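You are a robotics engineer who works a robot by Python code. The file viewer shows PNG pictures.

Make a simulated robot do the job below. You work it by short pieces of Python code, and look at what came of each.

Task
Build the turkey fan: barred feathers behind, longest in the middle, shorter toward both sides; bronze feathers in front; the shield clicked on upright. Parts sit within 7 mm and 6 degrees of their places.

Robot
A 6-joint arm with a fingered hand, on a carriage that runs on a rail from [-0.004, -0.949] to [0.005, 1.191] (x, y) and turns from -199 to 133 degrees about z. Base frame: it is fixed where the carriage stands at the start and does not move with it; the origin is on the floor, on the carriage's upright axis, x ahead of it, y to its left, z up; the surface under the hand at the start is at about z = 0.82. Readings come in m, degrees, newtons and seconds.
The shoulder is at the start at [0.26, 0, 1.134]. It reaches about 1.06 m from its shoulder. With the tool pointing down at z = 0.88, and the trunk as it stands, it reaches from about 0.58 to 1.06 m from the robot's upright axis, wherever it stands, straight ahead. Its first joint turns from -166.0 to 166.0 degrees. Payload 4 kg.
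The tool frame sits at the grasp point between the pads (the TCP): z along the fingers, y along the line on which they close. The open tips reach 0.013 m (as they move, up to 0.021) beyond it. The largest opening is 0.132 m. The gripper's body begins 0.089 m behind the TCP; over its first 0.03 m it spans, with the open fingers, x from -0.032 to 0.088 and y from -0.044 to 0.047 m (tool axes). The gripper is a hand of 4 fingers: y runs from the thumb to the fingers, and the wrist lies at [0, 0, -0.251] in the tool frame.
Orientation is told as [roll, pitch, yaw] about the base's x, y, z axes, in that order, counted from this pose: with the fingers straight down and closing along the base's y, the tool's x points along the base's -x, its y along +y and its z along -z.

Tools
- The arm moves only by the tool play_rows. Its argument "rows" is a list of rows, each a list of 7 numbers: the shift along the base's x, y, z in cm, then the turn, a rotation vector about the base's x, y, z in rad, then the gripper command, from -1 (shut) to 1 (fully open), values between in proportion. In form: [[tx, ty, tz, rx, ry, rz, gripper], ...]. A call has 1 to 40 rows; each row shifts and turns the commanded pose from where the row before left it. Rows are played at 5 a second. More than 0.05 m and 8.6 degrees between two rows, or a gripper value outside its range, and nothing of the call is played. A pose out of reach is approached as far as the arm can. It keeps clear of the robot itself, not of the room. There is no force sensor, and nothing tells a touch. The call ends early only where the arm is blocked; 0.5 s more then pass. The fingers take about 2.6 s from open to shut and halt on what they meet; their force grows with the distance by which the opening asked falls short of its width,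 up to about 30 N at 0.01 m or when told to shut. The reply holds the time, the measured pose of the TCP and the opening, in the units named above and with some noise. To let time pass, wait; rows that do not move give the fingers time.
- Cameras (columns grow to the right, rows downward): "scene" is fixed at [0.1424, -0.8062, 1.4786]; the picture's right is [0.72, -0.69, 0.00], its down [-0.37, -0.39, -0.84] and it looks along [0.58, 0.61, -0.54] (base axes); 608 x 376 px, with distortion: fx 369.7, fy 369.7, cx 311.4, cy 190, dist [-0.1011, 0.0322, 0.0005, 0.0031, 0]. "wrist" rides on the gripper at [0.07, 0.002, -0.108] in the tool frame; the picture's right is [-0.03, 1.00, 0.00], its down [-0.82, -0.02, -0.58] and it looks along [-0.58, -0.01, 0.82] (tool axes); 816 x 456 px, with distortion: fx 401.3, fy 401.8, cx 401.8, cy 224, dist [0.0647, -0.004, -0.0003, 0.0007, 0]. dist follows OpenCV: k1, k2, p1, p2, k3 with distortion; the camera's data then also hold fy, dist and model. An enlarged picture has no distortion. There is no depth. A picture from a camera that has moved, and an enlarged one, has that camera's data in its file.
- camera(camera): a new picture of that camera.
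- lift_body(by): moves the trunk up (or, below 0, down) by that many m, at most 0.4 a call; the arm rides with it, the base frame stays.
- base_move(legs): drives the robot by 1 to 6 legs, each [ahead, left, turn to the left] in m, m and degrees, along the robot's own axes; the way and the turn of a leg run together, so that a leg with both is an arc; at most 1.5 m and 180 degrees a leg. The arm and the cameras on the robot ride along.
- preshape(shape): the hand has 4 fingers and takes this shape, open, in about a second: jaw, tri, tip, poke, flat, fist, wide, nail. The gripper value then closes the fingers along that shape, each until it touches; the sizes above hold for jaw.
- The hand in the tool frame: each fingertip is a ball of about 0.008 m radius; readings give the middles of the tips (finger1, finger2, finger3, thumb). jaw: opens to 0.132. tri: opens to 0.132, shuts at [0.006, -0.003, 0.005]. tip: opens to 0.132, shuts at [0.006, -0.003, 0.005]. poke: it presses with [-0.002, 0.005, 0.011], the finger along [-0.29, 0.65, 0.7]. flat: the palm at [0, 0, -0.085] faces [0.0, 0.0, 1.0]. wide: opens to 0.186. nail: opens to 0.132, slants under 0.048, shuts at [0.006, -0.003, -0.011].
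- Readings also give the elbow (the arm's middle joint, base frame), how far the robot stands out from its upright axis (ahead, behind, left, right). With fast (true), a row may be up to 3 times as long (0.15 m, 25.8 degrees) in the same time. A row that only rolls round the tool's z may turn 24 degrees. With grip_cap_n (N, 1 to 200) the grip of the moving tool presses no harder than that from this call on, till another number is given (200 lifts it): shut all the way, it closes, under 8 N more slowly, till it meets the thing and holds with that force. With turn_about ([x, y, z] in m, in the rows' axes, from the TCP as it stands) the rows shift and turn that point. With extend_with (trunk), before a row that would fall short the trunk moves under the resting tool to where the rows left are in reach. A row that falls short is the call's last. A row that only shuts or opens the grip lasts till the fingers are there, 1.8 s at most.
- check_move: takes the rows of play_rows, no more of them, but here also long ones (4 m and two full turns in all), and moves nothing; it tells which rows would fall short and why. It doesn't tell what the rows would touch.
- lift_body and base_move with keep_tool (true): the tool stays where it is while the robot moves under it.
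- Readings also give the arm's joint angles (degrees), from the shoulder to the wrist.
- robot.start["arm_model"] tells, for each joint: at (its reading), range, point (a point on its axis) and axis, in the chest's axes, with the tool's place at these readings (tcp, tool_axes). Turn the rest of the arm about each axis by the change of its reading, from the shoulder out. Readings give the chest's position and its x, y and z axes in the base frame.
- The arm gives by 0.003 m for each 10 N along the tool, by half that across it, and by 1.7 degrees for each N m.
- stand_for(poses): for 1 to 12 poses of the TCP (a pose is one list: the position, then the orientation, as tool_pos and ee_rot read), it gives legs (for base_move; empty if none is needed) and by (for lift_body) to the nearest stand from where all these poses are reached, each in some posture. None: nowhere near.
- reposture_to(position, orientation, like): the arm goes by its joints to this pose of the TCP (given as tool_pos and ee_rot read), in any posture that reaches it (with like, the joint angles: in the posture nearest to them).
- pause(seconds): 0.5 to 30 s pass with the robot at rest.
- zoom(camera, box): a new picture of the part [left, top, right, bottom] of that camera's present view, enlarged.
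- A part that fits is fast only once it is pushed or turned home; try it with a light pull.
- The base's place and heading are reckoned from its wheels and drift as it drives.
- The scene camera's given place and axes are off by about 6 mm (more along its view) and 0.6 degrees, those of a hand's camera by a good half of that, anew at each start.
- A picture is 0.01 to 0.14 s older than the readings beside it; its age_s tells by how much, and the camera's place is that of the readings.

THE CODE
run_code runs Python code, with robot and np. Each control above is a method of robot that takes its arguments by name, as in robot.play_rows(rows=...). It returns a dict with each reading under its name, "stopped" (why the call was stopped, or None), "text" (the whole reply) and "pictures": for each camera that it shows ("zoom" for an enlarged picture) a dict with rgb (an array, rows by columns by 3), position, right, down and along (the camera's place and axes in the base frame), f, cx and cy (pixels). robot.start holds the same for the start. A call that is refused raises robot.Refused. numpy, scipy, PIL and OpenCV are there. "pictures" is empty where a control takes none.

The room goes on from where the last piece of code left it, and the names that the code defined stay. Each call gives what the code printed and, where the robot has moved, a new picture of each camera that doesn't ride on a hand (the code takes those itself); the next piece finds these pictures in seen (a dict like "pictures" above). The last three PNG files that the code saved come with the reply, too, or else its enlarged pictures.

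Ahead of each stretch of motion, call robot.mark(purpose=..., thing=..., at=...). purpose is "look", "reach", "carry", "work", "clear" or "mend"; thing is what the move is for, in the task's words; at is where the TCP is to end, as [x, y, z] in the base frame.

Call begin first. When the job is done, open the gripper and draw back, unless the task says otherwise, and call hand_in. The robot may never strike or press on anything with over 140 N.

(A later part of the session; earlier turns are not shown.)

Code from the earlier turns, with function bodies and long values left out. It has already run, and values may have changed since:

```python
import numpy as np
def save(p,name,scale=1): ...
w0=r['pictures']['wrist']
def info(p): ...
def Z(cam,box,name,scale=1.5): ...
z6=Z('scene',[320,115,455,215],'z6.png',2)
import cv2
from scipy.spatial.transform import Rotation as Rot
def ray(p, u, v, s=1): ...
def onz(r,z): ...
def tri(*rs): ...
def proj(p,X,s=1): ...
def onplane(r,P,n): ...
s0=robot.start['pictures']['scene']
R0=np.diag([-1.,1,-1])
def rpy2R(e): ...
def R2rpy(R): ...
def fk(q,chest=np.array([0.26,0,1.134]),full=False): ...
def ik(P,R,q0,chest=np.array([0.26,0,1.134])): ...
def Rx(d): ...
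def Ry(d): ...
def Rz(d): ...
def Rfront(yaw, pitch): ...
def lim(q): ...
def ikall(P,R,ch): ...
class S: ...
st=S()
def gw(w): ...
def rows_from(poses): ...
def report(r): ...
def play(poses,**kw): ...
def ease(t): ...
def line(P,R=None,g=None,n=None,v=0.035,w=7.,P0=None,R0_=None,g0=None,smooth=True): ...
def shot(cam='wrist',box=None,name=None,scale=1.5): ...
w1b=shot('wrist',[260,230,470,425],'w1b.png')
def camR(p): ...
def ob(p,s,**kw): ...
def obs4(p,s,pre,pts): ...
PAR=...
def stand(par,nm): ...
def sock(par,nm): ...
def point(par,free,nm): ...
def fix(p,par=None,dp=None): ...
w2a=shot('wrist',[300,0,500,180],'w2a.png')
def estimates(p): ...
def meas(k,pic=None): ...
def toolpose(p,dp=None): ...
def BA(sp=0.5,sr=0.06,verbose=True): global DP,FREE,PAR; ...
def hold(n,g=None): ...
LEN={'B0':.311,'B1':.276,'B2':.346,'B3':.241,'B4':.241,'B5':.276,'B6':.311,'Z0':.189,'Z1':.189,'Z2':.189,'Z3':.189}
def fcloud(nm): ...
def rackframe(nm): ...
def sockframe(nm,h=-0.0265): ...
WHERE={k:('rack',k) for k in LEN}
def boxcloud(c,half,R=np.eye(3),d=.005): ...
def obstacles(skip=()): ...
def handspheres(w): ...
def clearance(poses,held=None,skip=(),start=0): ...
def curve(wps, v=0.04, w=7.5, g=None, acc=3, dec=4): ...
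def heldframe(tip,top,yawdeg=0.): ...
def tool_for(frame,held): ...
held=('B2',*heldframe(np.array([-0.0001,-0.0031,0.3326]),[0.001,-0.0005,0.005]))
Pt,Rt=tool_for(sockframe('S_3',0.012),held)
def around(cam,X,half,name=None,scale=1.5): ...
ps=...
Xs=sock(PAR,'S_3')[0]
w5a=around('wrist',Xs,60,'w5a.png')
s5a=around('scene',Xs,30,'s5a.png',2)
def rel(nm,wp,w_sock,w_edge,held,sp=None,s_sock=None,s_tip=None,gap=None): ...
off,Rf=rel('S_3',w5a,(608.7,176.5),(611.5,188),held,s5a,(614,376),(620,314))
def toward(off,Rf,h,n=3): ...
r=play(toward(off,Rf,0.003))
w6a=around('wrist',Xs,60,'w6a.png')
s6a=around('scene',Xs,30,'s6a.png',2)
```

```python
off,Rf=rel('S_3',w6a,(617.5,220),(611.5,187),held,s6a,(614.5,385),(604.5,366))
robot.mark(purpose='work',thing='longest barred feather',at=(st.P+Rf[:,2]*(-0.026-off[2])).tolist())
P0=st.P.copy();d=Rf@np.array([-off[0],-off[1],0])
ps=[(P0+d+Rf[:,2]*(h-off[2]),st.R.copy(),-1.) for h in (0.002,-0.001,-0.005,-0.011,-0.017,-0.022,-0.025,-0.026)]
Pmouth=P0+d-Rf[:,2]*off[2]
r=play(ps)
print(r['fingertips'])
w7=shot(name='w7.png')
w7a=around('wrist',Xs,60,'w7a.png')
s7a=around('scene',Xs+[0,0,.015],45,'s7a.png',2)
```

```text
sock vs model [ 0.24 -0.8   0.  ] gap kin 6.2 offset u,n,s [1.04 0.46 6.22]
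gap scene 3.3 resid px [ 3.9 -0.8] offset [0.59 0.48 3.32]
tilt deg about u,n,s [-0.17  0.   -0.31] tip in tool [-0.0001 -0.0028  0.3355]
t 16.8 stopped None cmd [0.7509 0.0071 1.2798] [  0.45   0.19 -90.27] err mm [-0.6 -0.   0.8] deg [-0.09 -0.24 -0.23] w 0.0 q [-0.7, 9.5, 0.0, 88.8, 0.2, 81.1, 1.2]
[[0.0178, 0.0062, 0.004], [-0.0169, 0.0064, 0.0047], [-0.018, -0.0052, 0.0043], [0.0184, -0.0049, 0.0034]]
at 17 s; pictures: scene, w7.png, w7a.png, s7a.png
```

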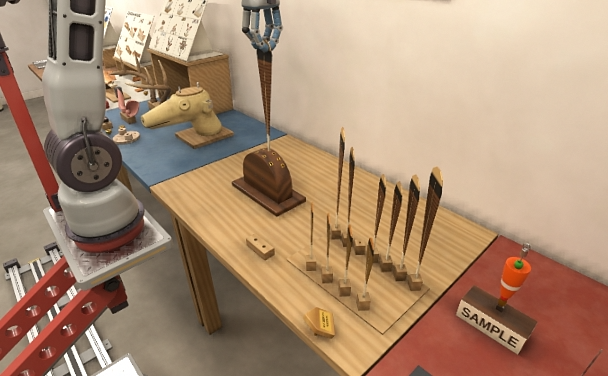

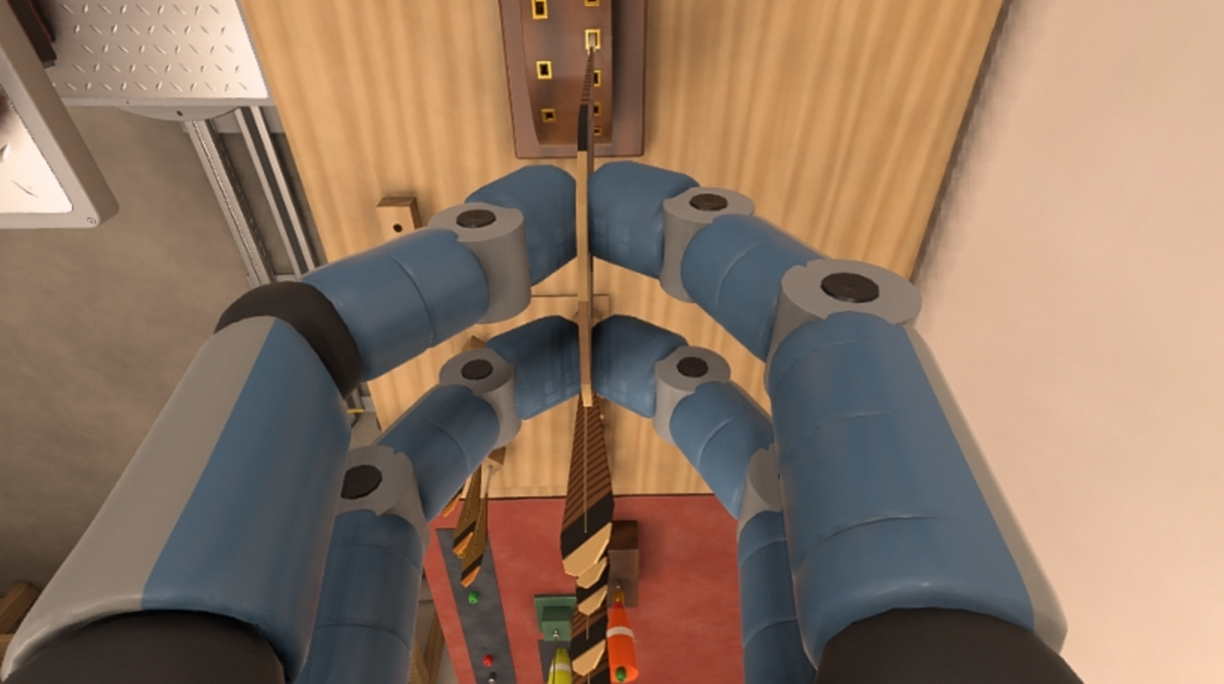

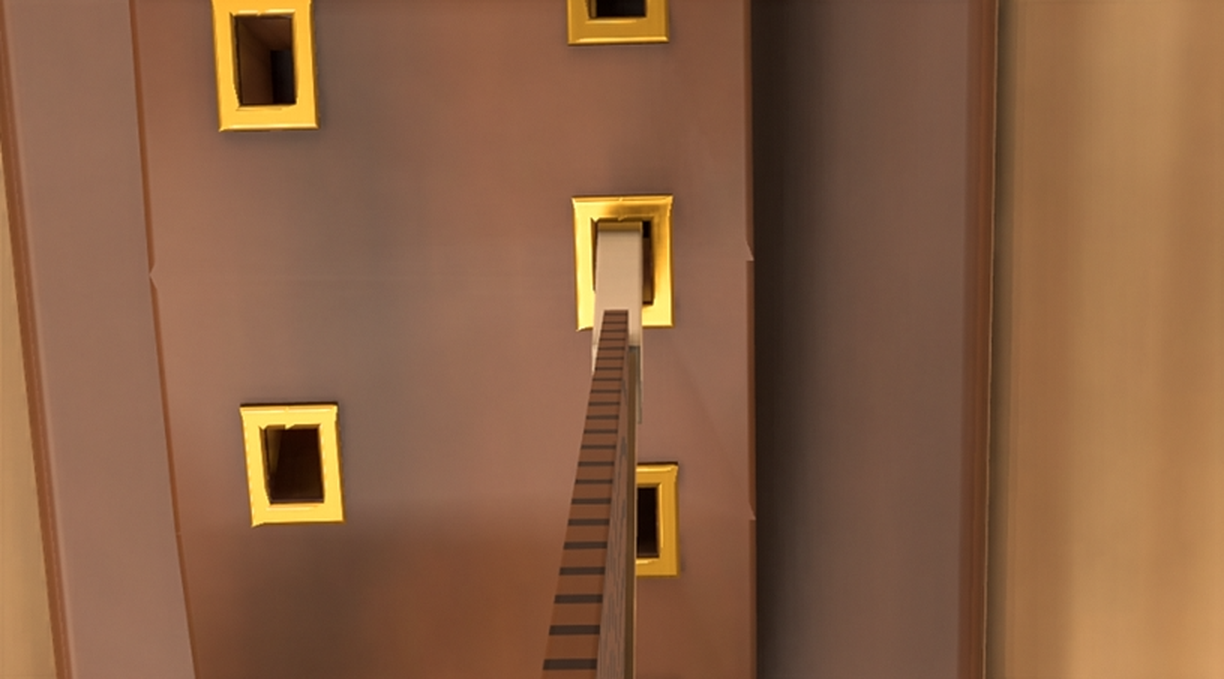

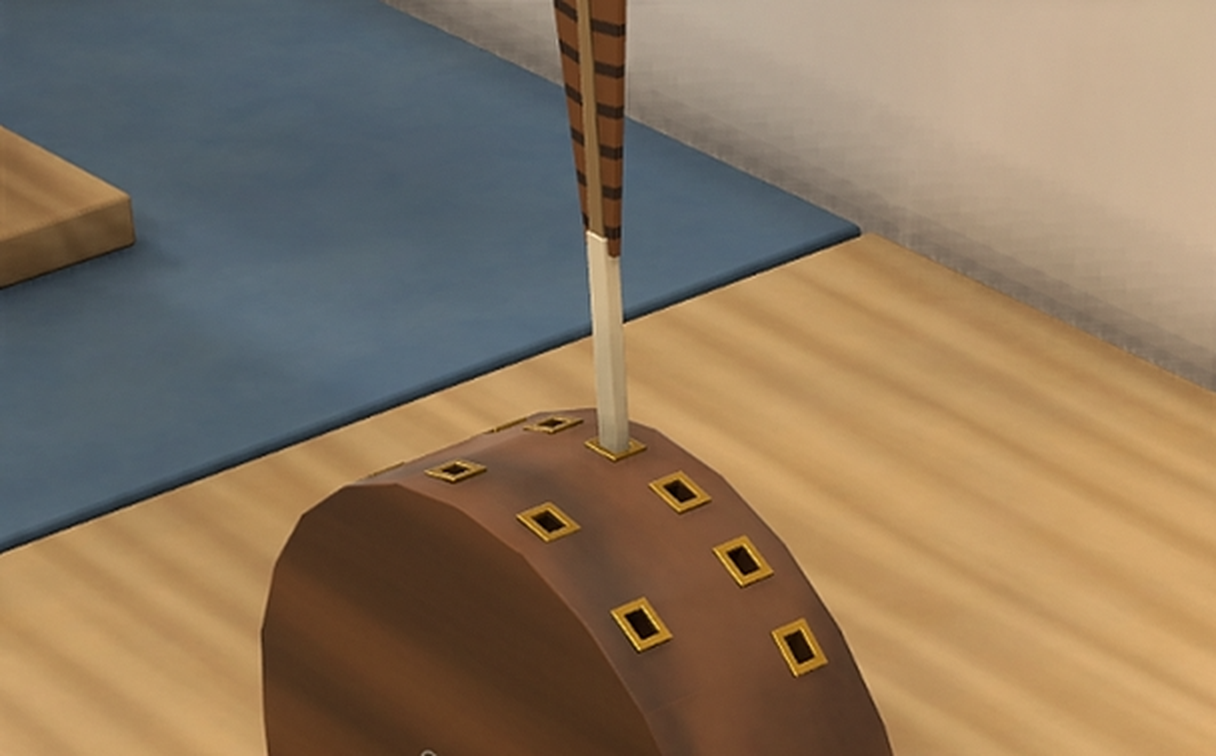

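```python
def shift(a,b,box,search=25):
    l,t,r_,bt=box;A=cv2.cvtColor(a['rgb'],cv2.COLOR_RGB2GRAY).astype(np.float32);B=cv2.cvtColor(b['rgb'],cv2.COLOR_RGB2GRAY).astype(np.float32)
    T=A[t:bt,l:r_];l2,t2=max(0,l-search),max(0,t-search);M=cv2.matchTemplate(B[t2:bt+search,l2:r_+search],T,cv2.TM_CCOEFF_NORMED)
    _,mx,_,(x,y)=cv2.minMaxLoc(M)
    def sub(a,b,c): return 0.5*(a-c)/(a-2*b+c)
    dx=sub(*M[y,x-1:x+2]) if 0<x<M.shape[1]-1 else 0;dy=sub(*M[y-1:y+2,x]) if 0<y<M.shape[0]-1 else 0
    return np.array([x+dx+l2-l,y+dy+t2-t]),mx
def axial(a,b,nm,h=0.047,half=9):
    # travel of the feather along the socket axis between two scene zooms (mm, + is outward), from the foot of the vane
    X,Rf=sockframe(nm,h);fa=fix(a);u,v=proj(fa,X)[0];d=proj(fa,X+Rf[:,2]*0.001)[0]-[u,v]
    u,v=int(round(u)),int(round(v));s,q=shift(a,b,(u-half,v-16,u+half+1,v+16))
    return round(float(s@d/(d@d)),2),round(float(q),2)
XB=Xs+[0,0,0.035]
a=around('scene',XB,45)
r=play(line(st.P-Rf[:,2]*0.006,n=3,smooth=False))
print(r['fingertips'])
b=around('scene',XB,45,'s8a.png',2)
w8=shot(name='w8.png')
print(axial(a,b,'S_3'), 'hand travel',(meas(len(st.log))[0]-meas(len(st.log)-1)[0])*1e3, shift(w7,w8,(380,85,398,112)))
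```

```text
t 17.7 stopped None cmd [0.7509 0.0071 1.2738] [  0.45   0.19 -90.27] err mm [-0.3  0.7  0.1] deg [-0.09 -0.24 -0.23] w 0.0 q [-0.7, 9.6, 0.0, 89.4, 0.2, 80.4, 1.2]
[[0.0178, 0.0062, 0.004], [-0.0169, 0.0064, 0.0047], [-0.018, -0.0052, 0.0043], [0.0184, -0.0049, 0.0034]]
(-5.56, 0.97) hand travel [ 0.4691  0.1436 -5.1854] (array([-0.0316,  0.4294], dtype=float32), 0.963092565536499)
at 18 s; pictures: scene, s8a.png, w8.png
```

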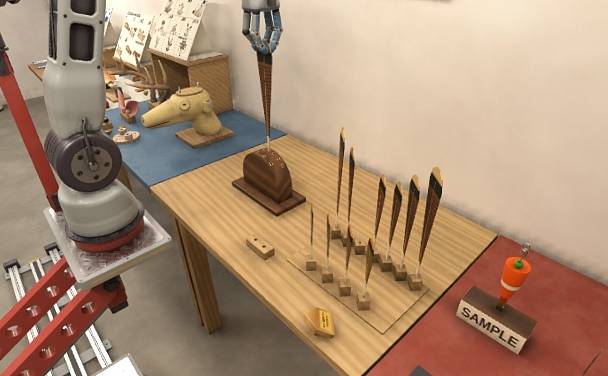

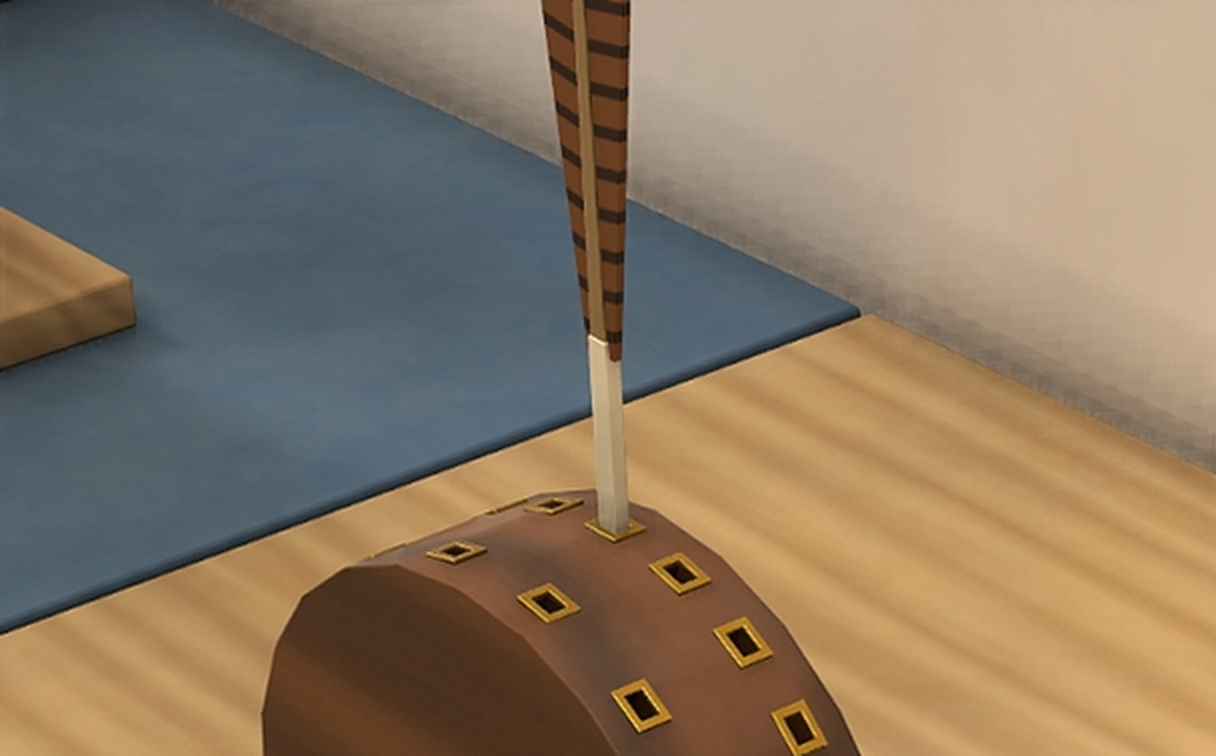

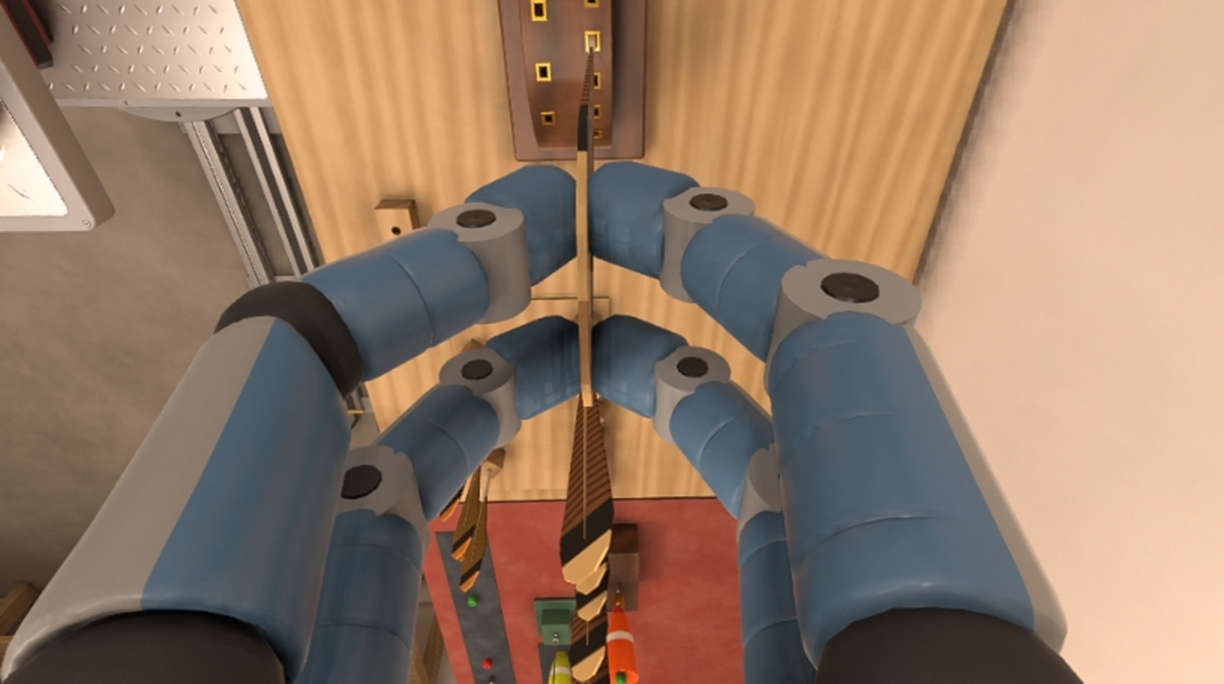

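```python
r=play(line(st.P-Rf[:,2]*0.004,n=2,smooth=False))
print(r['fingertips'])
c=around('scene',XB,45)
w9=shot()
print(axial(b,c,'S_3',h=0.042), 'hand travel',(meas(len(st.log))[0]-meas(len(st.log)-1)[0])*1e3, shift(w8,w9,(380,85,398,112)))
print('mount shift',shift(a,c,(200,270,380,350)))
```

```text
t 18.3 stopped None cmd [0.7509 0.0071 1.2698] [  0.45   0.19 -90.27] err mm [-1.5 -0.3  3.3] deg [-0.09 -0.24 -0.23] w 0.0 q [-0.8, 9.6, 0.0, 89.9, 0.2, 79.9, 1.2]
[[0.0178, 0.0062, 0.004], [-0.0169, 0.0064, 0.0047], [-0.018, -0.0052, 0.0043], [0.0184, -0.0049, 0.0034]]
(-2.6, 0.98) hand travel [-0.3959  0.4816 -2.7958] (array([-0.0029,  0.3139], dtype=float32), 0.9801051020622253)
mount shift (array([-0.0004, -0.001 ], dtype=float32), 0.9990207552909851)
at 18 s; pictures: scene, 073_zoom.png
```

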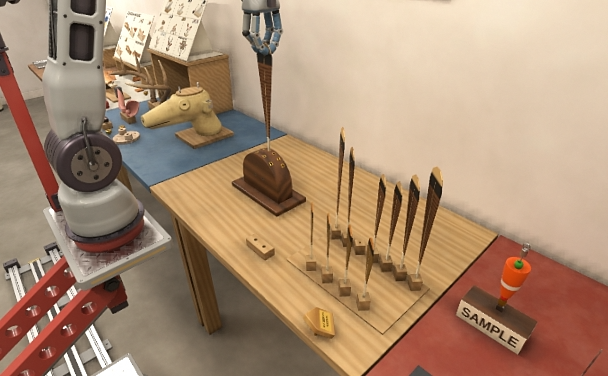

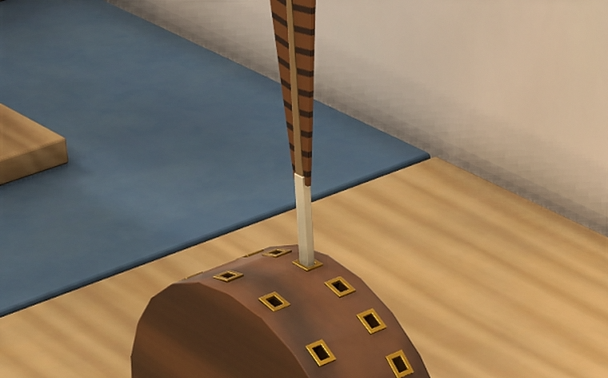

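```python
r=play(line(st.P-Rf[:,2]*0.003,n=2,smooth=False))
print(r['fingertips'])
d_=around('scene',XB,45,'s9.png',1)
w10=shot()
print(axial(c,d_,'S_3',h=0.040), 'hand travel',(meas(len(st.log))[0]-meas(len(st.log)-1)[0])*1e3, shift(w9,w10,(380,85,398,112)))
print('mount shift',shift(a,d_,(200,270,380,350)))
```

```text
t 18.8 stopped None cmd [0.7509 0.0071 1.2668] [  0.45   0.19 -90.27] err mm [-1.6 -0.6  4.5] deg [ 0.01 -0.35 -0.23] w 0.0 q [-0.7, 9.5, 0.0, 90.2, 0.3, 79.6, 1.1]
[[0.0178, 0.0062, 0.004], [-0.0175, 0.0053, 0.0036], [-0.018, -0.0052, 0.0043], [0.0184, -0.0049, 0.0034]]
(-0.12, 0.99) hand travel [-0.3021 -0.4036 -1.255 ] (array([-0.0865,  0.3165], dtype=float32), 0.9827501177787781)
mount shift (array([ 0.    , -0.0015], dtype=float32), 0.9990262985229492)
at 19 s; pictures: scene, s9.png
```

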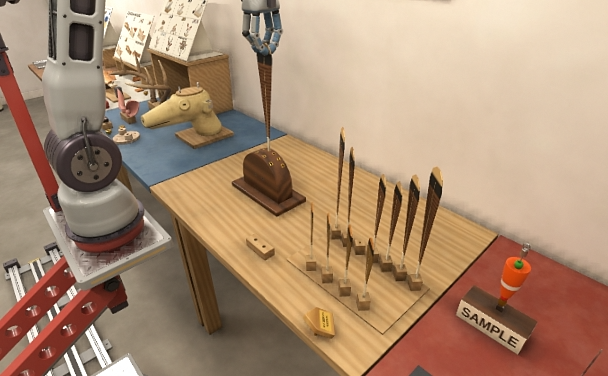

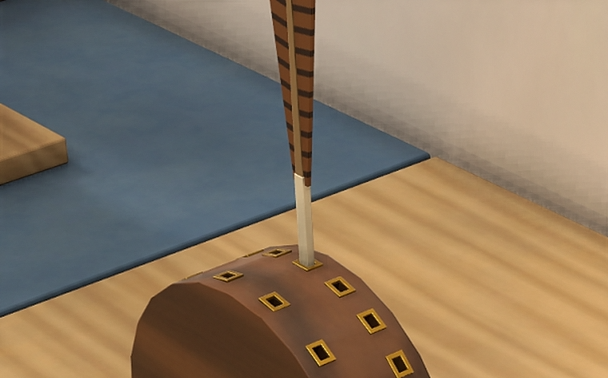

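```python
r=play(line(st.P+Rf[:,2]*0.006,n=2,smooth=False))
print(r['fingertips'])
e_=around('scene',XB,45,'s9.png',1)
w11=shot()
print(axial(d_,e_,'S_3',h=0.040), 'hand travel',(meas(len(st.log))[0]-meas(len(st.log)-1)[0])*1e3, shift(w10,w11,(380,85,398,112)), shift(w7,w11,(380,85,398,112)))
print('cmd depth',(Pmouth-st.P)@Rf[:,2])
```

```text
t 19.7 stopped None cmd [0.7509 0.0071 1.2728] [  0.45   0.19 -90.27] err mm [-0.  -0.3 -0.2] deg [-0.09 -0.24 -0.23] w 0.0 q [-0.7, 9.6, 0.0, 89.7, 0.2, 80.1, 1.2]
[[0.0178, 0.0062, 0.004], [-0.0175, 0.0053, 0.0036], [-0.018, -0.0052, 0.0043], [0.0184, -0.0049, 0.0034]]
(0.82, 0.99) hand travel [ 0.6733 -0.2797  2.2092] (array([ 0.0493, -0.1808], dtype=float32), 0.9862560033798218) (array([-0.0633,  0.3983], dtype=float32), 0.9423481225967407)
cmd depth 0.03299999999999992
at 20 s; pictures: scene, s9.png
```

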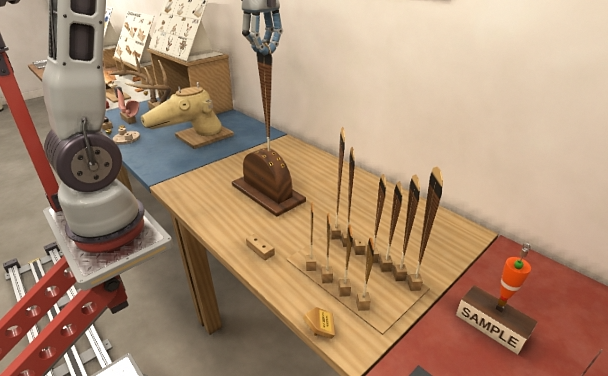

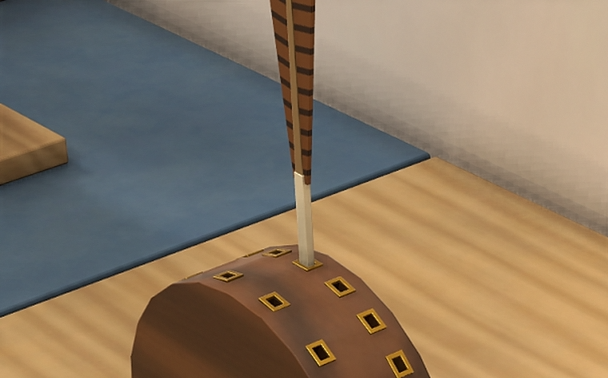

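```python
r=play(line(st.P+Rf[:,2]*0.002,n=1,smooth=False))
print(r['fingertips'])
f_=around('scene',XB,45,'s9.png',1)
w12=shot()
print(axial(e_,f_,'S_3',h=0.040), 'hand travel',(meas(len(st.log))[0]-meas(len(st.log)-1)[0])*1e3, shift(w11,w12,(380,85,398,112)), shift(w7,w12,(380,85,398,112)))
print('cmd depth',(Pmouth-st.P)@Rf[:,2])
```

```text
t 20.1 stopped None cmd [0.7509 0.0071 1.2748] [  0.45   0.19 -90.27] err mm [-0.3  0.6 -0.1] deg [-0.09 -0.24 -0.23] w 0.0 q [-0.7, 9.6, 0.0, 89.5, 0.2, 80.4, 1.2]
[[0.0178, 0.0062, 0.004], [-0.0175, 0.0053, 0.0036], [-0.018, -0.0052, 0.0043], [0.0184, -0.0049, 0.0034]]
(1.96, 0.99) hand travel [-0.3535  0.1771  1.471 ] (array([-0.0449, -0.286 ], dtype=float32), 0.9819809198379517) (array([-0.075 ,  0.6438], dtype=float32), 0.9609154462814331)
cmd depth 0.030999999999999917
at 20 s; pictures: scene, s9.png
```

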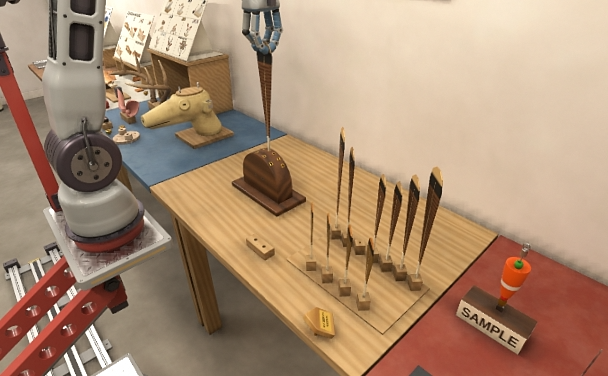

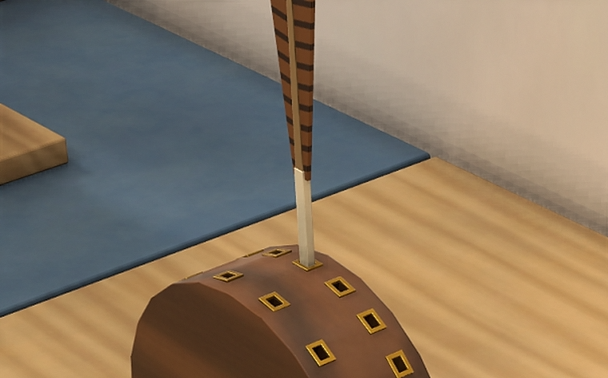

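```python
def gauge(name=None):
    p=shot('wrist',[320,62,456,138],name)
    return p
g0=gauge('g0.png')
G=g0['rgb'].astype(float).mean(2)
print(g0['f'],G[215:245:3,385:440:4].round())
```

```text
2419.8 [[105.  34.  32.  34.  34.  35.  33.  33.  34.  34.  20.  74.  71.  81.]
 [116.  34.  31.  33.  34.  32.  34.  33.  34.  34.  19.  72.  72.  80.]
 [103.  26.  32.  32.  33.  33.  33.  33.  32.  32.  20.  72.  72.  78.]
 [106.  26.  30.  33.  34.  34.  34.  33.  34.  33.  20.  74.  72.  81.]
 [106.  26.  30.  32.  32.  32.  32.  33.  32.  34.  21.  72.  72.  80.]
 [106. 103.  99. 100. 103. 104. 105. 107. 110. 111.  98.  67.  71.  79.]
 [105. 154. 143. 142. 141. 140. 140. 140. 142. 140. 124.  66.  72.  79.]
 [106. 154. 143. 141. 141. 142. 140. 141. 141. 141. 124.  65.  71.  79.]
 [106. 153. 142. 141. 140. 142. 140. 142. 141. 140. 125.  66.  71.  79.]
 [108. 153. 143. 141. 141. 140. 139. 142. 142. 141. 125.  67.  70.  79.]]
at 20 s; pictures: g0.png
```

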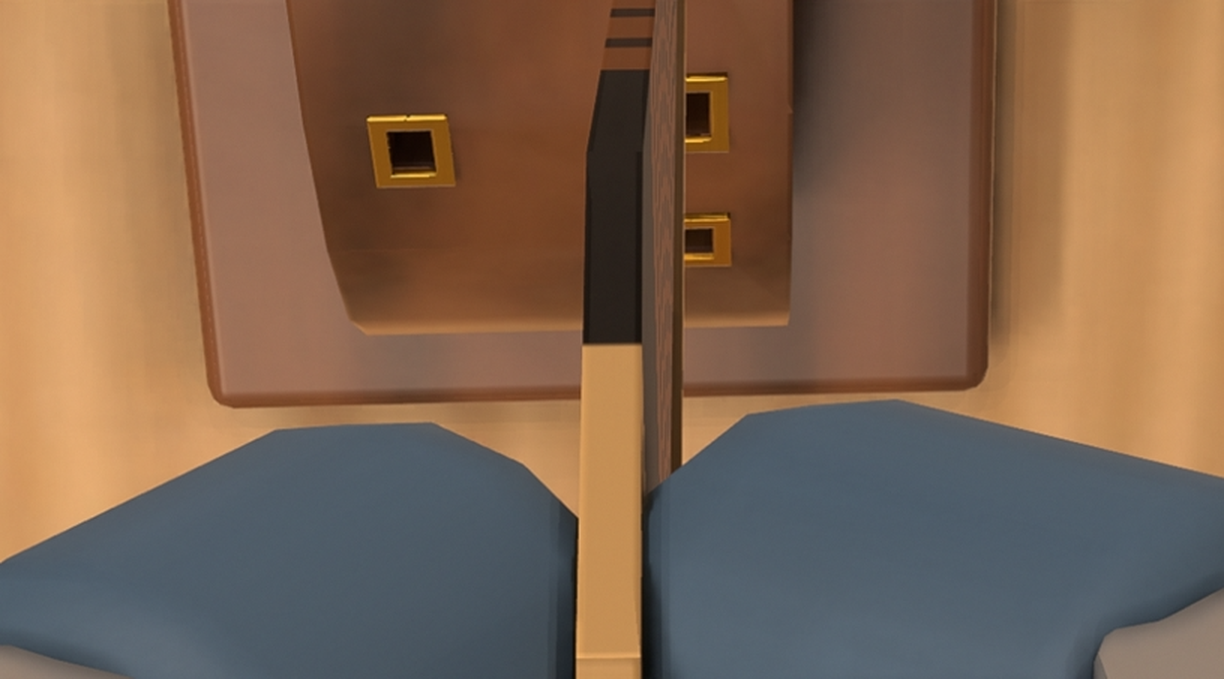

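```python
def cross(prof,r0):
    d=np.abs(np.diff(prof));i=int(np.argmax(d));lo=max(0,i-2);w=d[lo:i+3]
    return r0+0.5+float((w*np.arange(lo,lo+len(w))).sum()/w.sum())
def load(p=None):
    p=gauge() if p is None else p;I=p['rgb'].astype(float)
    br=I[:,:,2]/(I[:,:,0]+I[:,:,2]+1)
    return np.round([cross(I[200:270,400:416].mean((1,2)),200),cross(br[260:310,215:265].mean(1),260),cross(br[245:300,570:595].mean(1),245)],2)
def depth_to(h,n=1):
    P=Pmouth-Rf[:,2]*h*1e-3
    r=robot.play_rows(rows=rows_from(line(P,n=n,smooth=n>3)));st.P=P;st.last=r
    st.log.append((st.P.copy(),st.R.copy(),{k:v for k,v in r.items() if k!='pictures'}))
    if r['stopped']: print(r['text'])
def state(h):
    p=around('scene',XB,45)
    X,Rf_=sockframe('S_3',0.04);u,v=proj(fix(d_),X)[0];dd=proj(fix(d_),X+Rf_[:,2]*0.001)[0]-[u,v];u,v=int(round(u)),int(round(v))
    s,q=shift(d_,p,(u-9,v-16,u+10,v+16),search=90)
    print('cmd',h,'actual',round(34.28-float(s@dd/(dd@dd)),2),round(q,2),'gauge',load())
state(31)
robot.mark(purpose='mend',thing='longest barred feather',at=(Pmouth-Rf[:,2]*0.039).tolist())
depth_to(-1,5);state(-1)
depth_to(24,5);state(24)
depth_to(32,2);state(32)
depth_to(42,3);state(42)
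p=around('scene',XB,45,'s9.png',1)
```

```text
cmd 31 actual 31.49 0.99 gauge [229.46 283.15 267.3 ]
cmd -1 actual -1.41 0.99 gauge [229.66 283.14 268.13]
cmd 24 actual 23.2 0.98 gauge [229.7  283.08 268.13]
cmd 32 actual 31.07 0.97 gauge [229.73 282.64 267.66]
cmd 42 actual 34.31 0.98 gauge [232.99 283.13 267.18]
at 24 s; pictures: scene, s9.png
```

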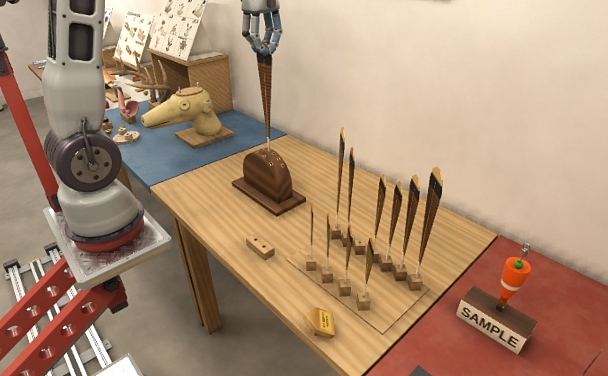

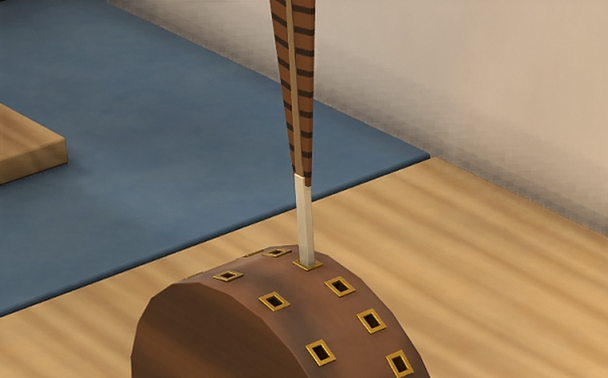

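```python
robot.mark(purpose='work',thing='longest barred feather',at=(Pmouth-Rf[:,2]*0.034).tolist())
depth_to(35,2);state(35)
depth_to(33.8,1);state(33.8)
```

```text
cmd 35 actual 34.37 0.99 gauge [230.51 282.59 268.43]
cmd 33.8 actual 33.77 0.97 gauge [230.22 282.56 268.41]
at 26 s; pictures: scene, 107_zoom.png, 109_zoom.png, 110_zoom.png
```

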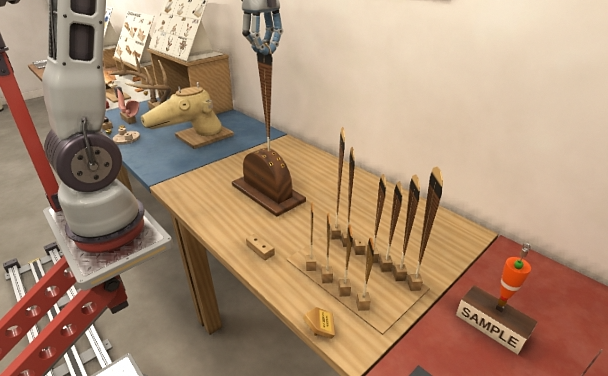

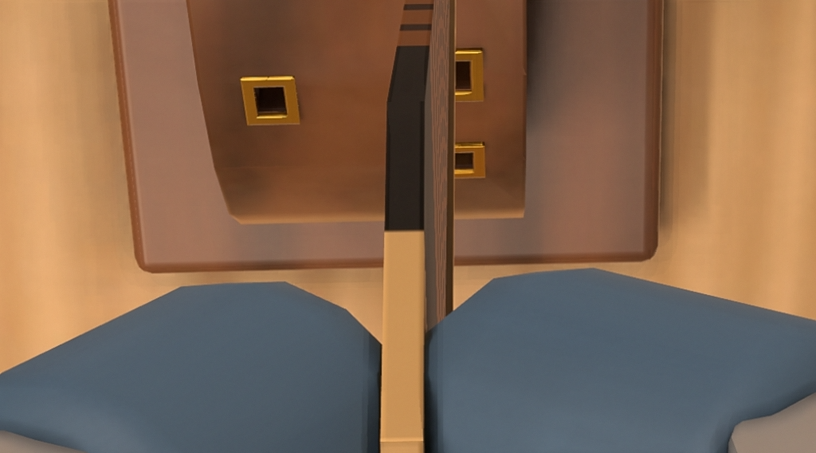

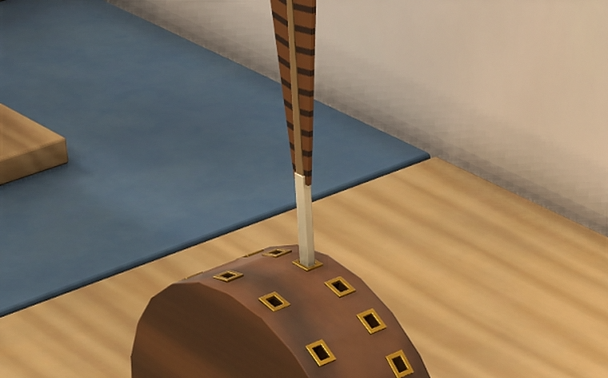

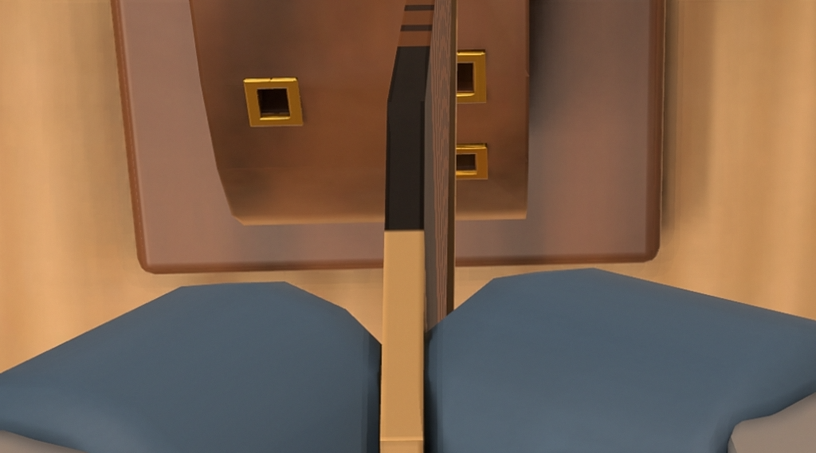

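```python
t1=shot('scene',[325,120,395,185],'t1.png',2)
t2=shot('scene',[375,158,455,205],'t2.png',2)
t3=shot('wrist',[330,250,460,456],'t3.png',1.5)
```

```text
at 26 s; pictures: t1.png, t2.png, t3.png
```

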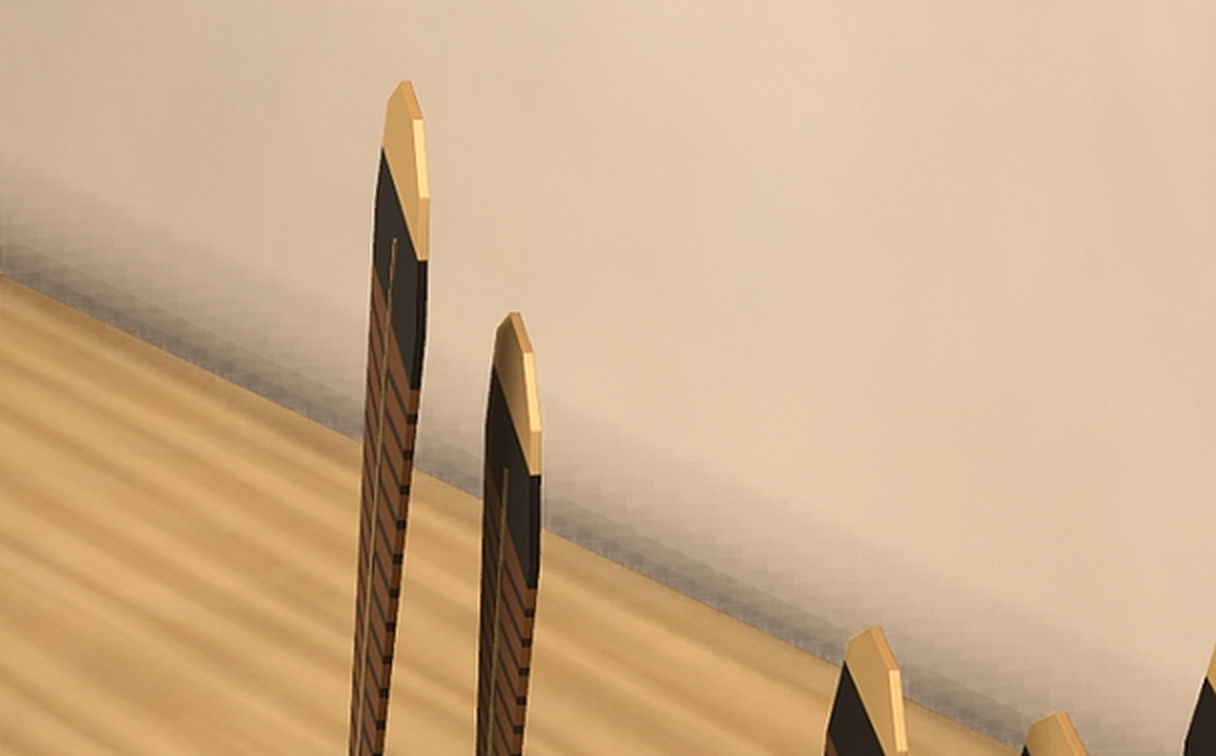

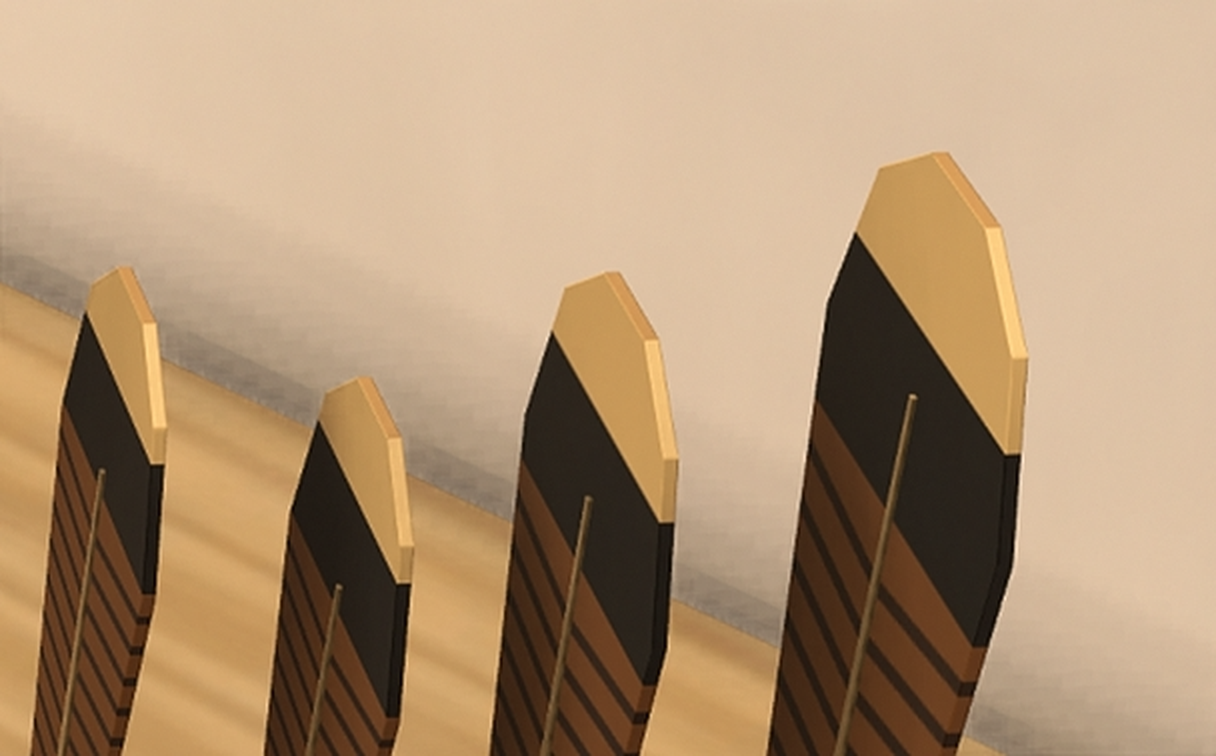

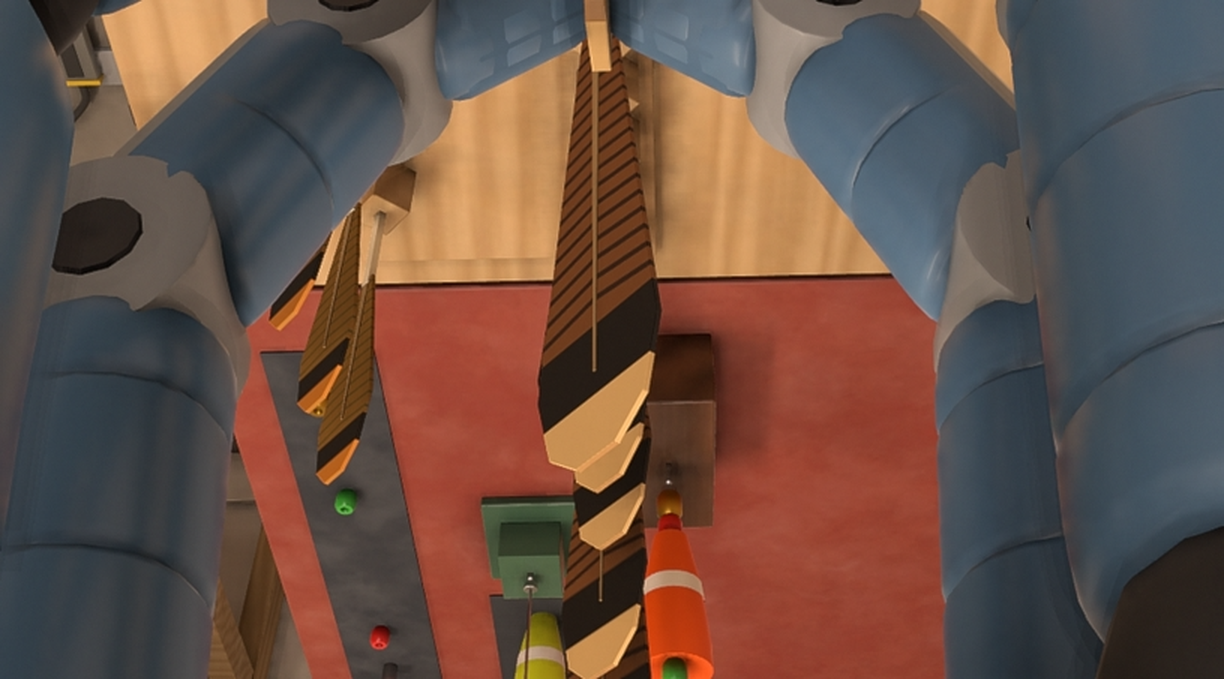

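```python
U=Rz(PAR['rack'][8])[:,0];N=Rz(PAR['rack'][8])[:,1]
T={'B0':[(t1,(412,100),2),(w1b,(806.5,197),1.5),(t3,(597,456),1.5)],
   'B1':[(t1,(522,332),2),(t3,(610,482),1.5)],
   'B3':[(t2,(138,295),2),(t3,(611,539),1.5)],
   'B4':[(t2,(380,407),2),(w1b,(511,347),1.5)],
   'B5':[(t2,(633,306),2),(w1b,(427,484),1.5)],
   'B6':[(t2,(967,190),2),(w1b,(350,640.5),1.5)]}
TOP={}
for k,v in T.items():
    X,e=tri(*[ray(fix(p),*c,s) for p,c,s in v]);TOP[k]=X;d=X-stand(PAR,k)
    print(k,X,np.round(np.array(e)*1e3,1),'lean u,n',round(d@U*1e3,1),round(d@N*1e3,1),'h',round(d[2],4))
X,e=tri(ray(fix(z6),501,80,2),ray(fix(w1b),620,494,1.5),ray(fix(w2a),632,566,1.5));d=X-stand(PAR,'B2');print('B2',X,e,d@U,d@N,d[2])
print(PAR['rack'],PAR['mount'])
```

```text
B0 [ 0.7368 -0.2941  1.1413] [0.3 0.7 0.9] lean u,n -0.1 -4.2 h 0.2839
B1 [ 0.7322 -0.339   1.1152] [9.7 9.7] lean u,n -5.2 -2.8 h 0.2578
B3 [ 0.7302 -0.4297  1.0843] [8.8 8.8] lean u,n -11.6 -6.1 h 0.2268
B4 [ 0.7356 -0.4613  1.072 ] [1. 1.] lean u,n -0.3 -3.7 h 0.2145
B5 [ 0.7296 -0.4991  1.1068] [0.7 0.7] lean u,n -1.0 3.3 h 0.2494
B6 [ 0.7293 -0.5406  1.1418] [1.1 1.1] lean u,n -0.8 3.7 h 0.2843
B2 [ 0.7379 -0.3773  1.1754] [0.0006540240183015501, 0.0016037969377281948, 0.001419378596072754] 0.00124740252710337 -0.005041966965742645 0.3179327151713659
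[ 0.6038 -0.3311  0.8575 -0.232   0.0549  0.1296  0.0402  0.0418 49.5956  0.0119] [ 0.7506  0.008   0.8806 -0.2025  0.0905 14.9047  0.0319 10.9545 32.8912  0.0904  0.0441  0.0181  0.0154]
at 26 s; pictures: none, as the robot has not moved
```

```python
TOP['B1']=onz(ray(fix(t1),522,332,2),PAR['rack'][2]+0.2495);TOP['B3']=onz(ray(fix(t2),138,295,2),PAR['rack'][2]+0.2147)
for k in ('B1','B3'): d=TOP[k]-stand(PAR,k);print(k,TOP[k],d@U*1e3,d@N*1e3)
LEN.update(B0=.312,B6=.312,B1=.2775,B5=.2775,B3=.2427,B4=.2427)
FC={k:fcloud(k) for k in LEN}
def rackframe(nm):
    X=stand(PAR,nm)-[0,0,.028];R=Rz(PAR['rack'][8])
    if nm in TOP:
        s=TOP[nm]-stand(PAR,nm);s-=U*(s@U);s/=np.linalg.norm(s);R=np.stack([U,np.cross(s,U),s],1)
    return X,R
def sockframe(nm,h=-0.0343):
    X,Rk=sock(PAR,nm); return X+Rk[:,2]*h,Rk@Rz(90)
def handspheres(w):
    yc=np.interp(w,[0,.03,.132],[.0065,.023,.074]);S_=[]
    ch=np.array([[yc,.005],[np.interp(w,[0,.03,.132],[.0165,.031,.072]),np.interp(w,[0,.03,.132],[-.007,-.010,-.012])],[np.interp(w,[0,.03,.132],[.028,.040,.06]),np.interp(w,[0,.03,.132],[-.033,-.038,-.045])],[.026,-.087]])
    for sx in (-1,1):
        for sy in (-1,1):
            for i in range(3):
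                for s in np.linspace(0,1,6):
                    y,z=ch[i]*(1-s)+ch[i+1]*s;S_.append([sx*.018,sy*y,z,[.008,.008,.010][i]])
    for x in (-.015,.015):
        for y in (-.027,0,.027):
            for z in (-.105,-.125): S_.append([x,y,z,.02])
    for z in np.linspace(-.15,-.26,6): S_.append([0,0,z,.045 if z>-.2 else .06])
    S_+= [[.045,0,-.115,.015],[.072,0.012,-.112,.02],[.072,-0.012,-.112,.02]]
    return np.array(S_)
class At:
    # plan from a later pose
    def __init__(s,pose): s.pose=pose
    def __enter__(s): s.old=(st.P,st.R,st.g); st.P,st.R,st.g=s.pose
    def __exit__(s,*a): st.P,st.R,st.g=s.old
RG=Rz(PAR['rack'][8]-180)@R0
def grasp_pose(k,frac=0.6,d=0.012):
    b=stand(PAR,k);return b+N*((TOP[k]-b)@N)*frac+[0,0,TOP[k][2]-b[2]-d],RG
def Rmix(Ra,Rb,s): return Rot.from_rotvec(Rot.from_matrix(Rb@Ra.T).as_rotvec()*s).as_matrix()@Ra
WHERE['B2']=('sock','S_3')
Pg,Rg=grasp_pose('B0');go=gw(0.022)
Pseat=Pmouth-Rf[:,2]*0.0365
with At((Pseat,st.R,go)):
    ps=curve([(Pseat+[0,-0.005,0.03],st.R),([0.745,-0.12,1.29],Rmix(st.R,Rg,0.45)),(Pg+[0,0.012,0.055],Rg),(Pg+[0,0,0.022],Rg),(Pg,Rg)])
    clearance(ps)
print(Pg,robot.check_move(rows=rows_from([(Pseat,st.R,-1.),(Pseat,st.R,go)]+ps))['text'])
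```

```text
B1 [ 0.7294 -0.3319  1.107 ] -1.6876596857238095 3.9430297006906563
B3 [ 0.7339 -0.4199  1.0722] -1.8680641075899218 -2.595062994988089
14 rows; [(('hand', 'B0'), 9, 12), (('hand', 'B1'), 10, 13), (('hand', 'B2'), 10, 0)]
[ 0.7355 -0.293   1.1293] every row is in reach
fingertips at the last pose, as now bent (base frame): [[0.751, -0.283, 1.126], [0.728, -0.31, 1.126], [0.72, -0.304, 1.126], [0.743, -0.276, 1.126]]
at 26 s; pictures: scene
```

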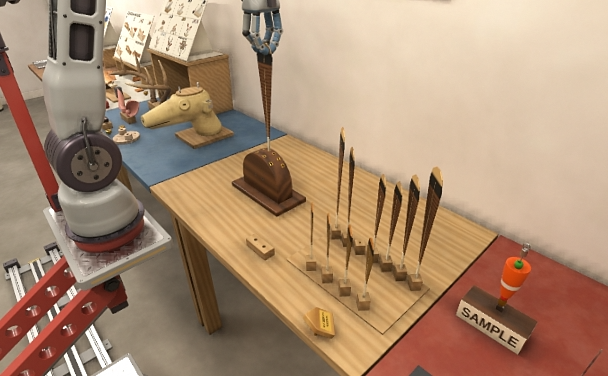

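```python
robot.mark(purpose='work',thing='longest barred feather',at=Pseat.tolist())
r=play([(Pseat,st.R.copy(),-1.)])
robot.mark(purpose='clear',thing='longest barred feather',at=(Pseat+[0,-0.005,0.03]).tolist())
r=play([(Pseat,st.R.copy(),go)])
robot.mark(purpose='reach',thing='second longest barred feather',at=Pg.tolist())
r=play(ps+[(Pg,Rg,-1.)])
print(r['fingertips'])
p=around('scene',XB,45,'s9.png',1);print('first feather depth change',axial(d_,p,'S_3',h=0.04))
w=shot(name='w.png')
s=around('scene',st.P,50,'s.png',1.5)
```

```text
t 26.1 stopped None cmd [0.7509 0.0071 1.2693] [  0.45   0.19 -90.27] err mm [-1.4 -0.6  2.8] deg [ 0.01 -0.05 -0.23] w 0.0 q [-0.7, 9.6, 0.0, 89.9, 0.3, 79.9, 1.1]
t 27.5 stopped None cmd [0.7509 0.0071 1.2693] [  0.45   0.19 -90.27] err mm [-0.7 -0.6  0.1] deg [-0.09 -0.04 -0.23] w 0.0218 q [-0.7, 9.6, 0.0, 90.1, 0.2, 79.7, 1.2]
t 32.0 stopped None cmd [ 0.7355 -0.293   1.1293] [   0.     0.  -130.4] err mm [ 0.2  0.6 -0.9] deg [-0.28 -0.02  0.1 ] w 0.0004 q [31.6, 23.0, 0.0, 92.8, -0.2, 64.1, 8.7]
[[0.0183, 0.0076, 0.0051], [-0.0175, 0.0059, 0.0046], [-0.0176, -0.0075, 0.0046], [0.0185, -0.0065, 0.0054]]
first feather depth change (0.82, 0.96)
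at 32 s; pictures: scene, s9.png, w.png, s.png
```

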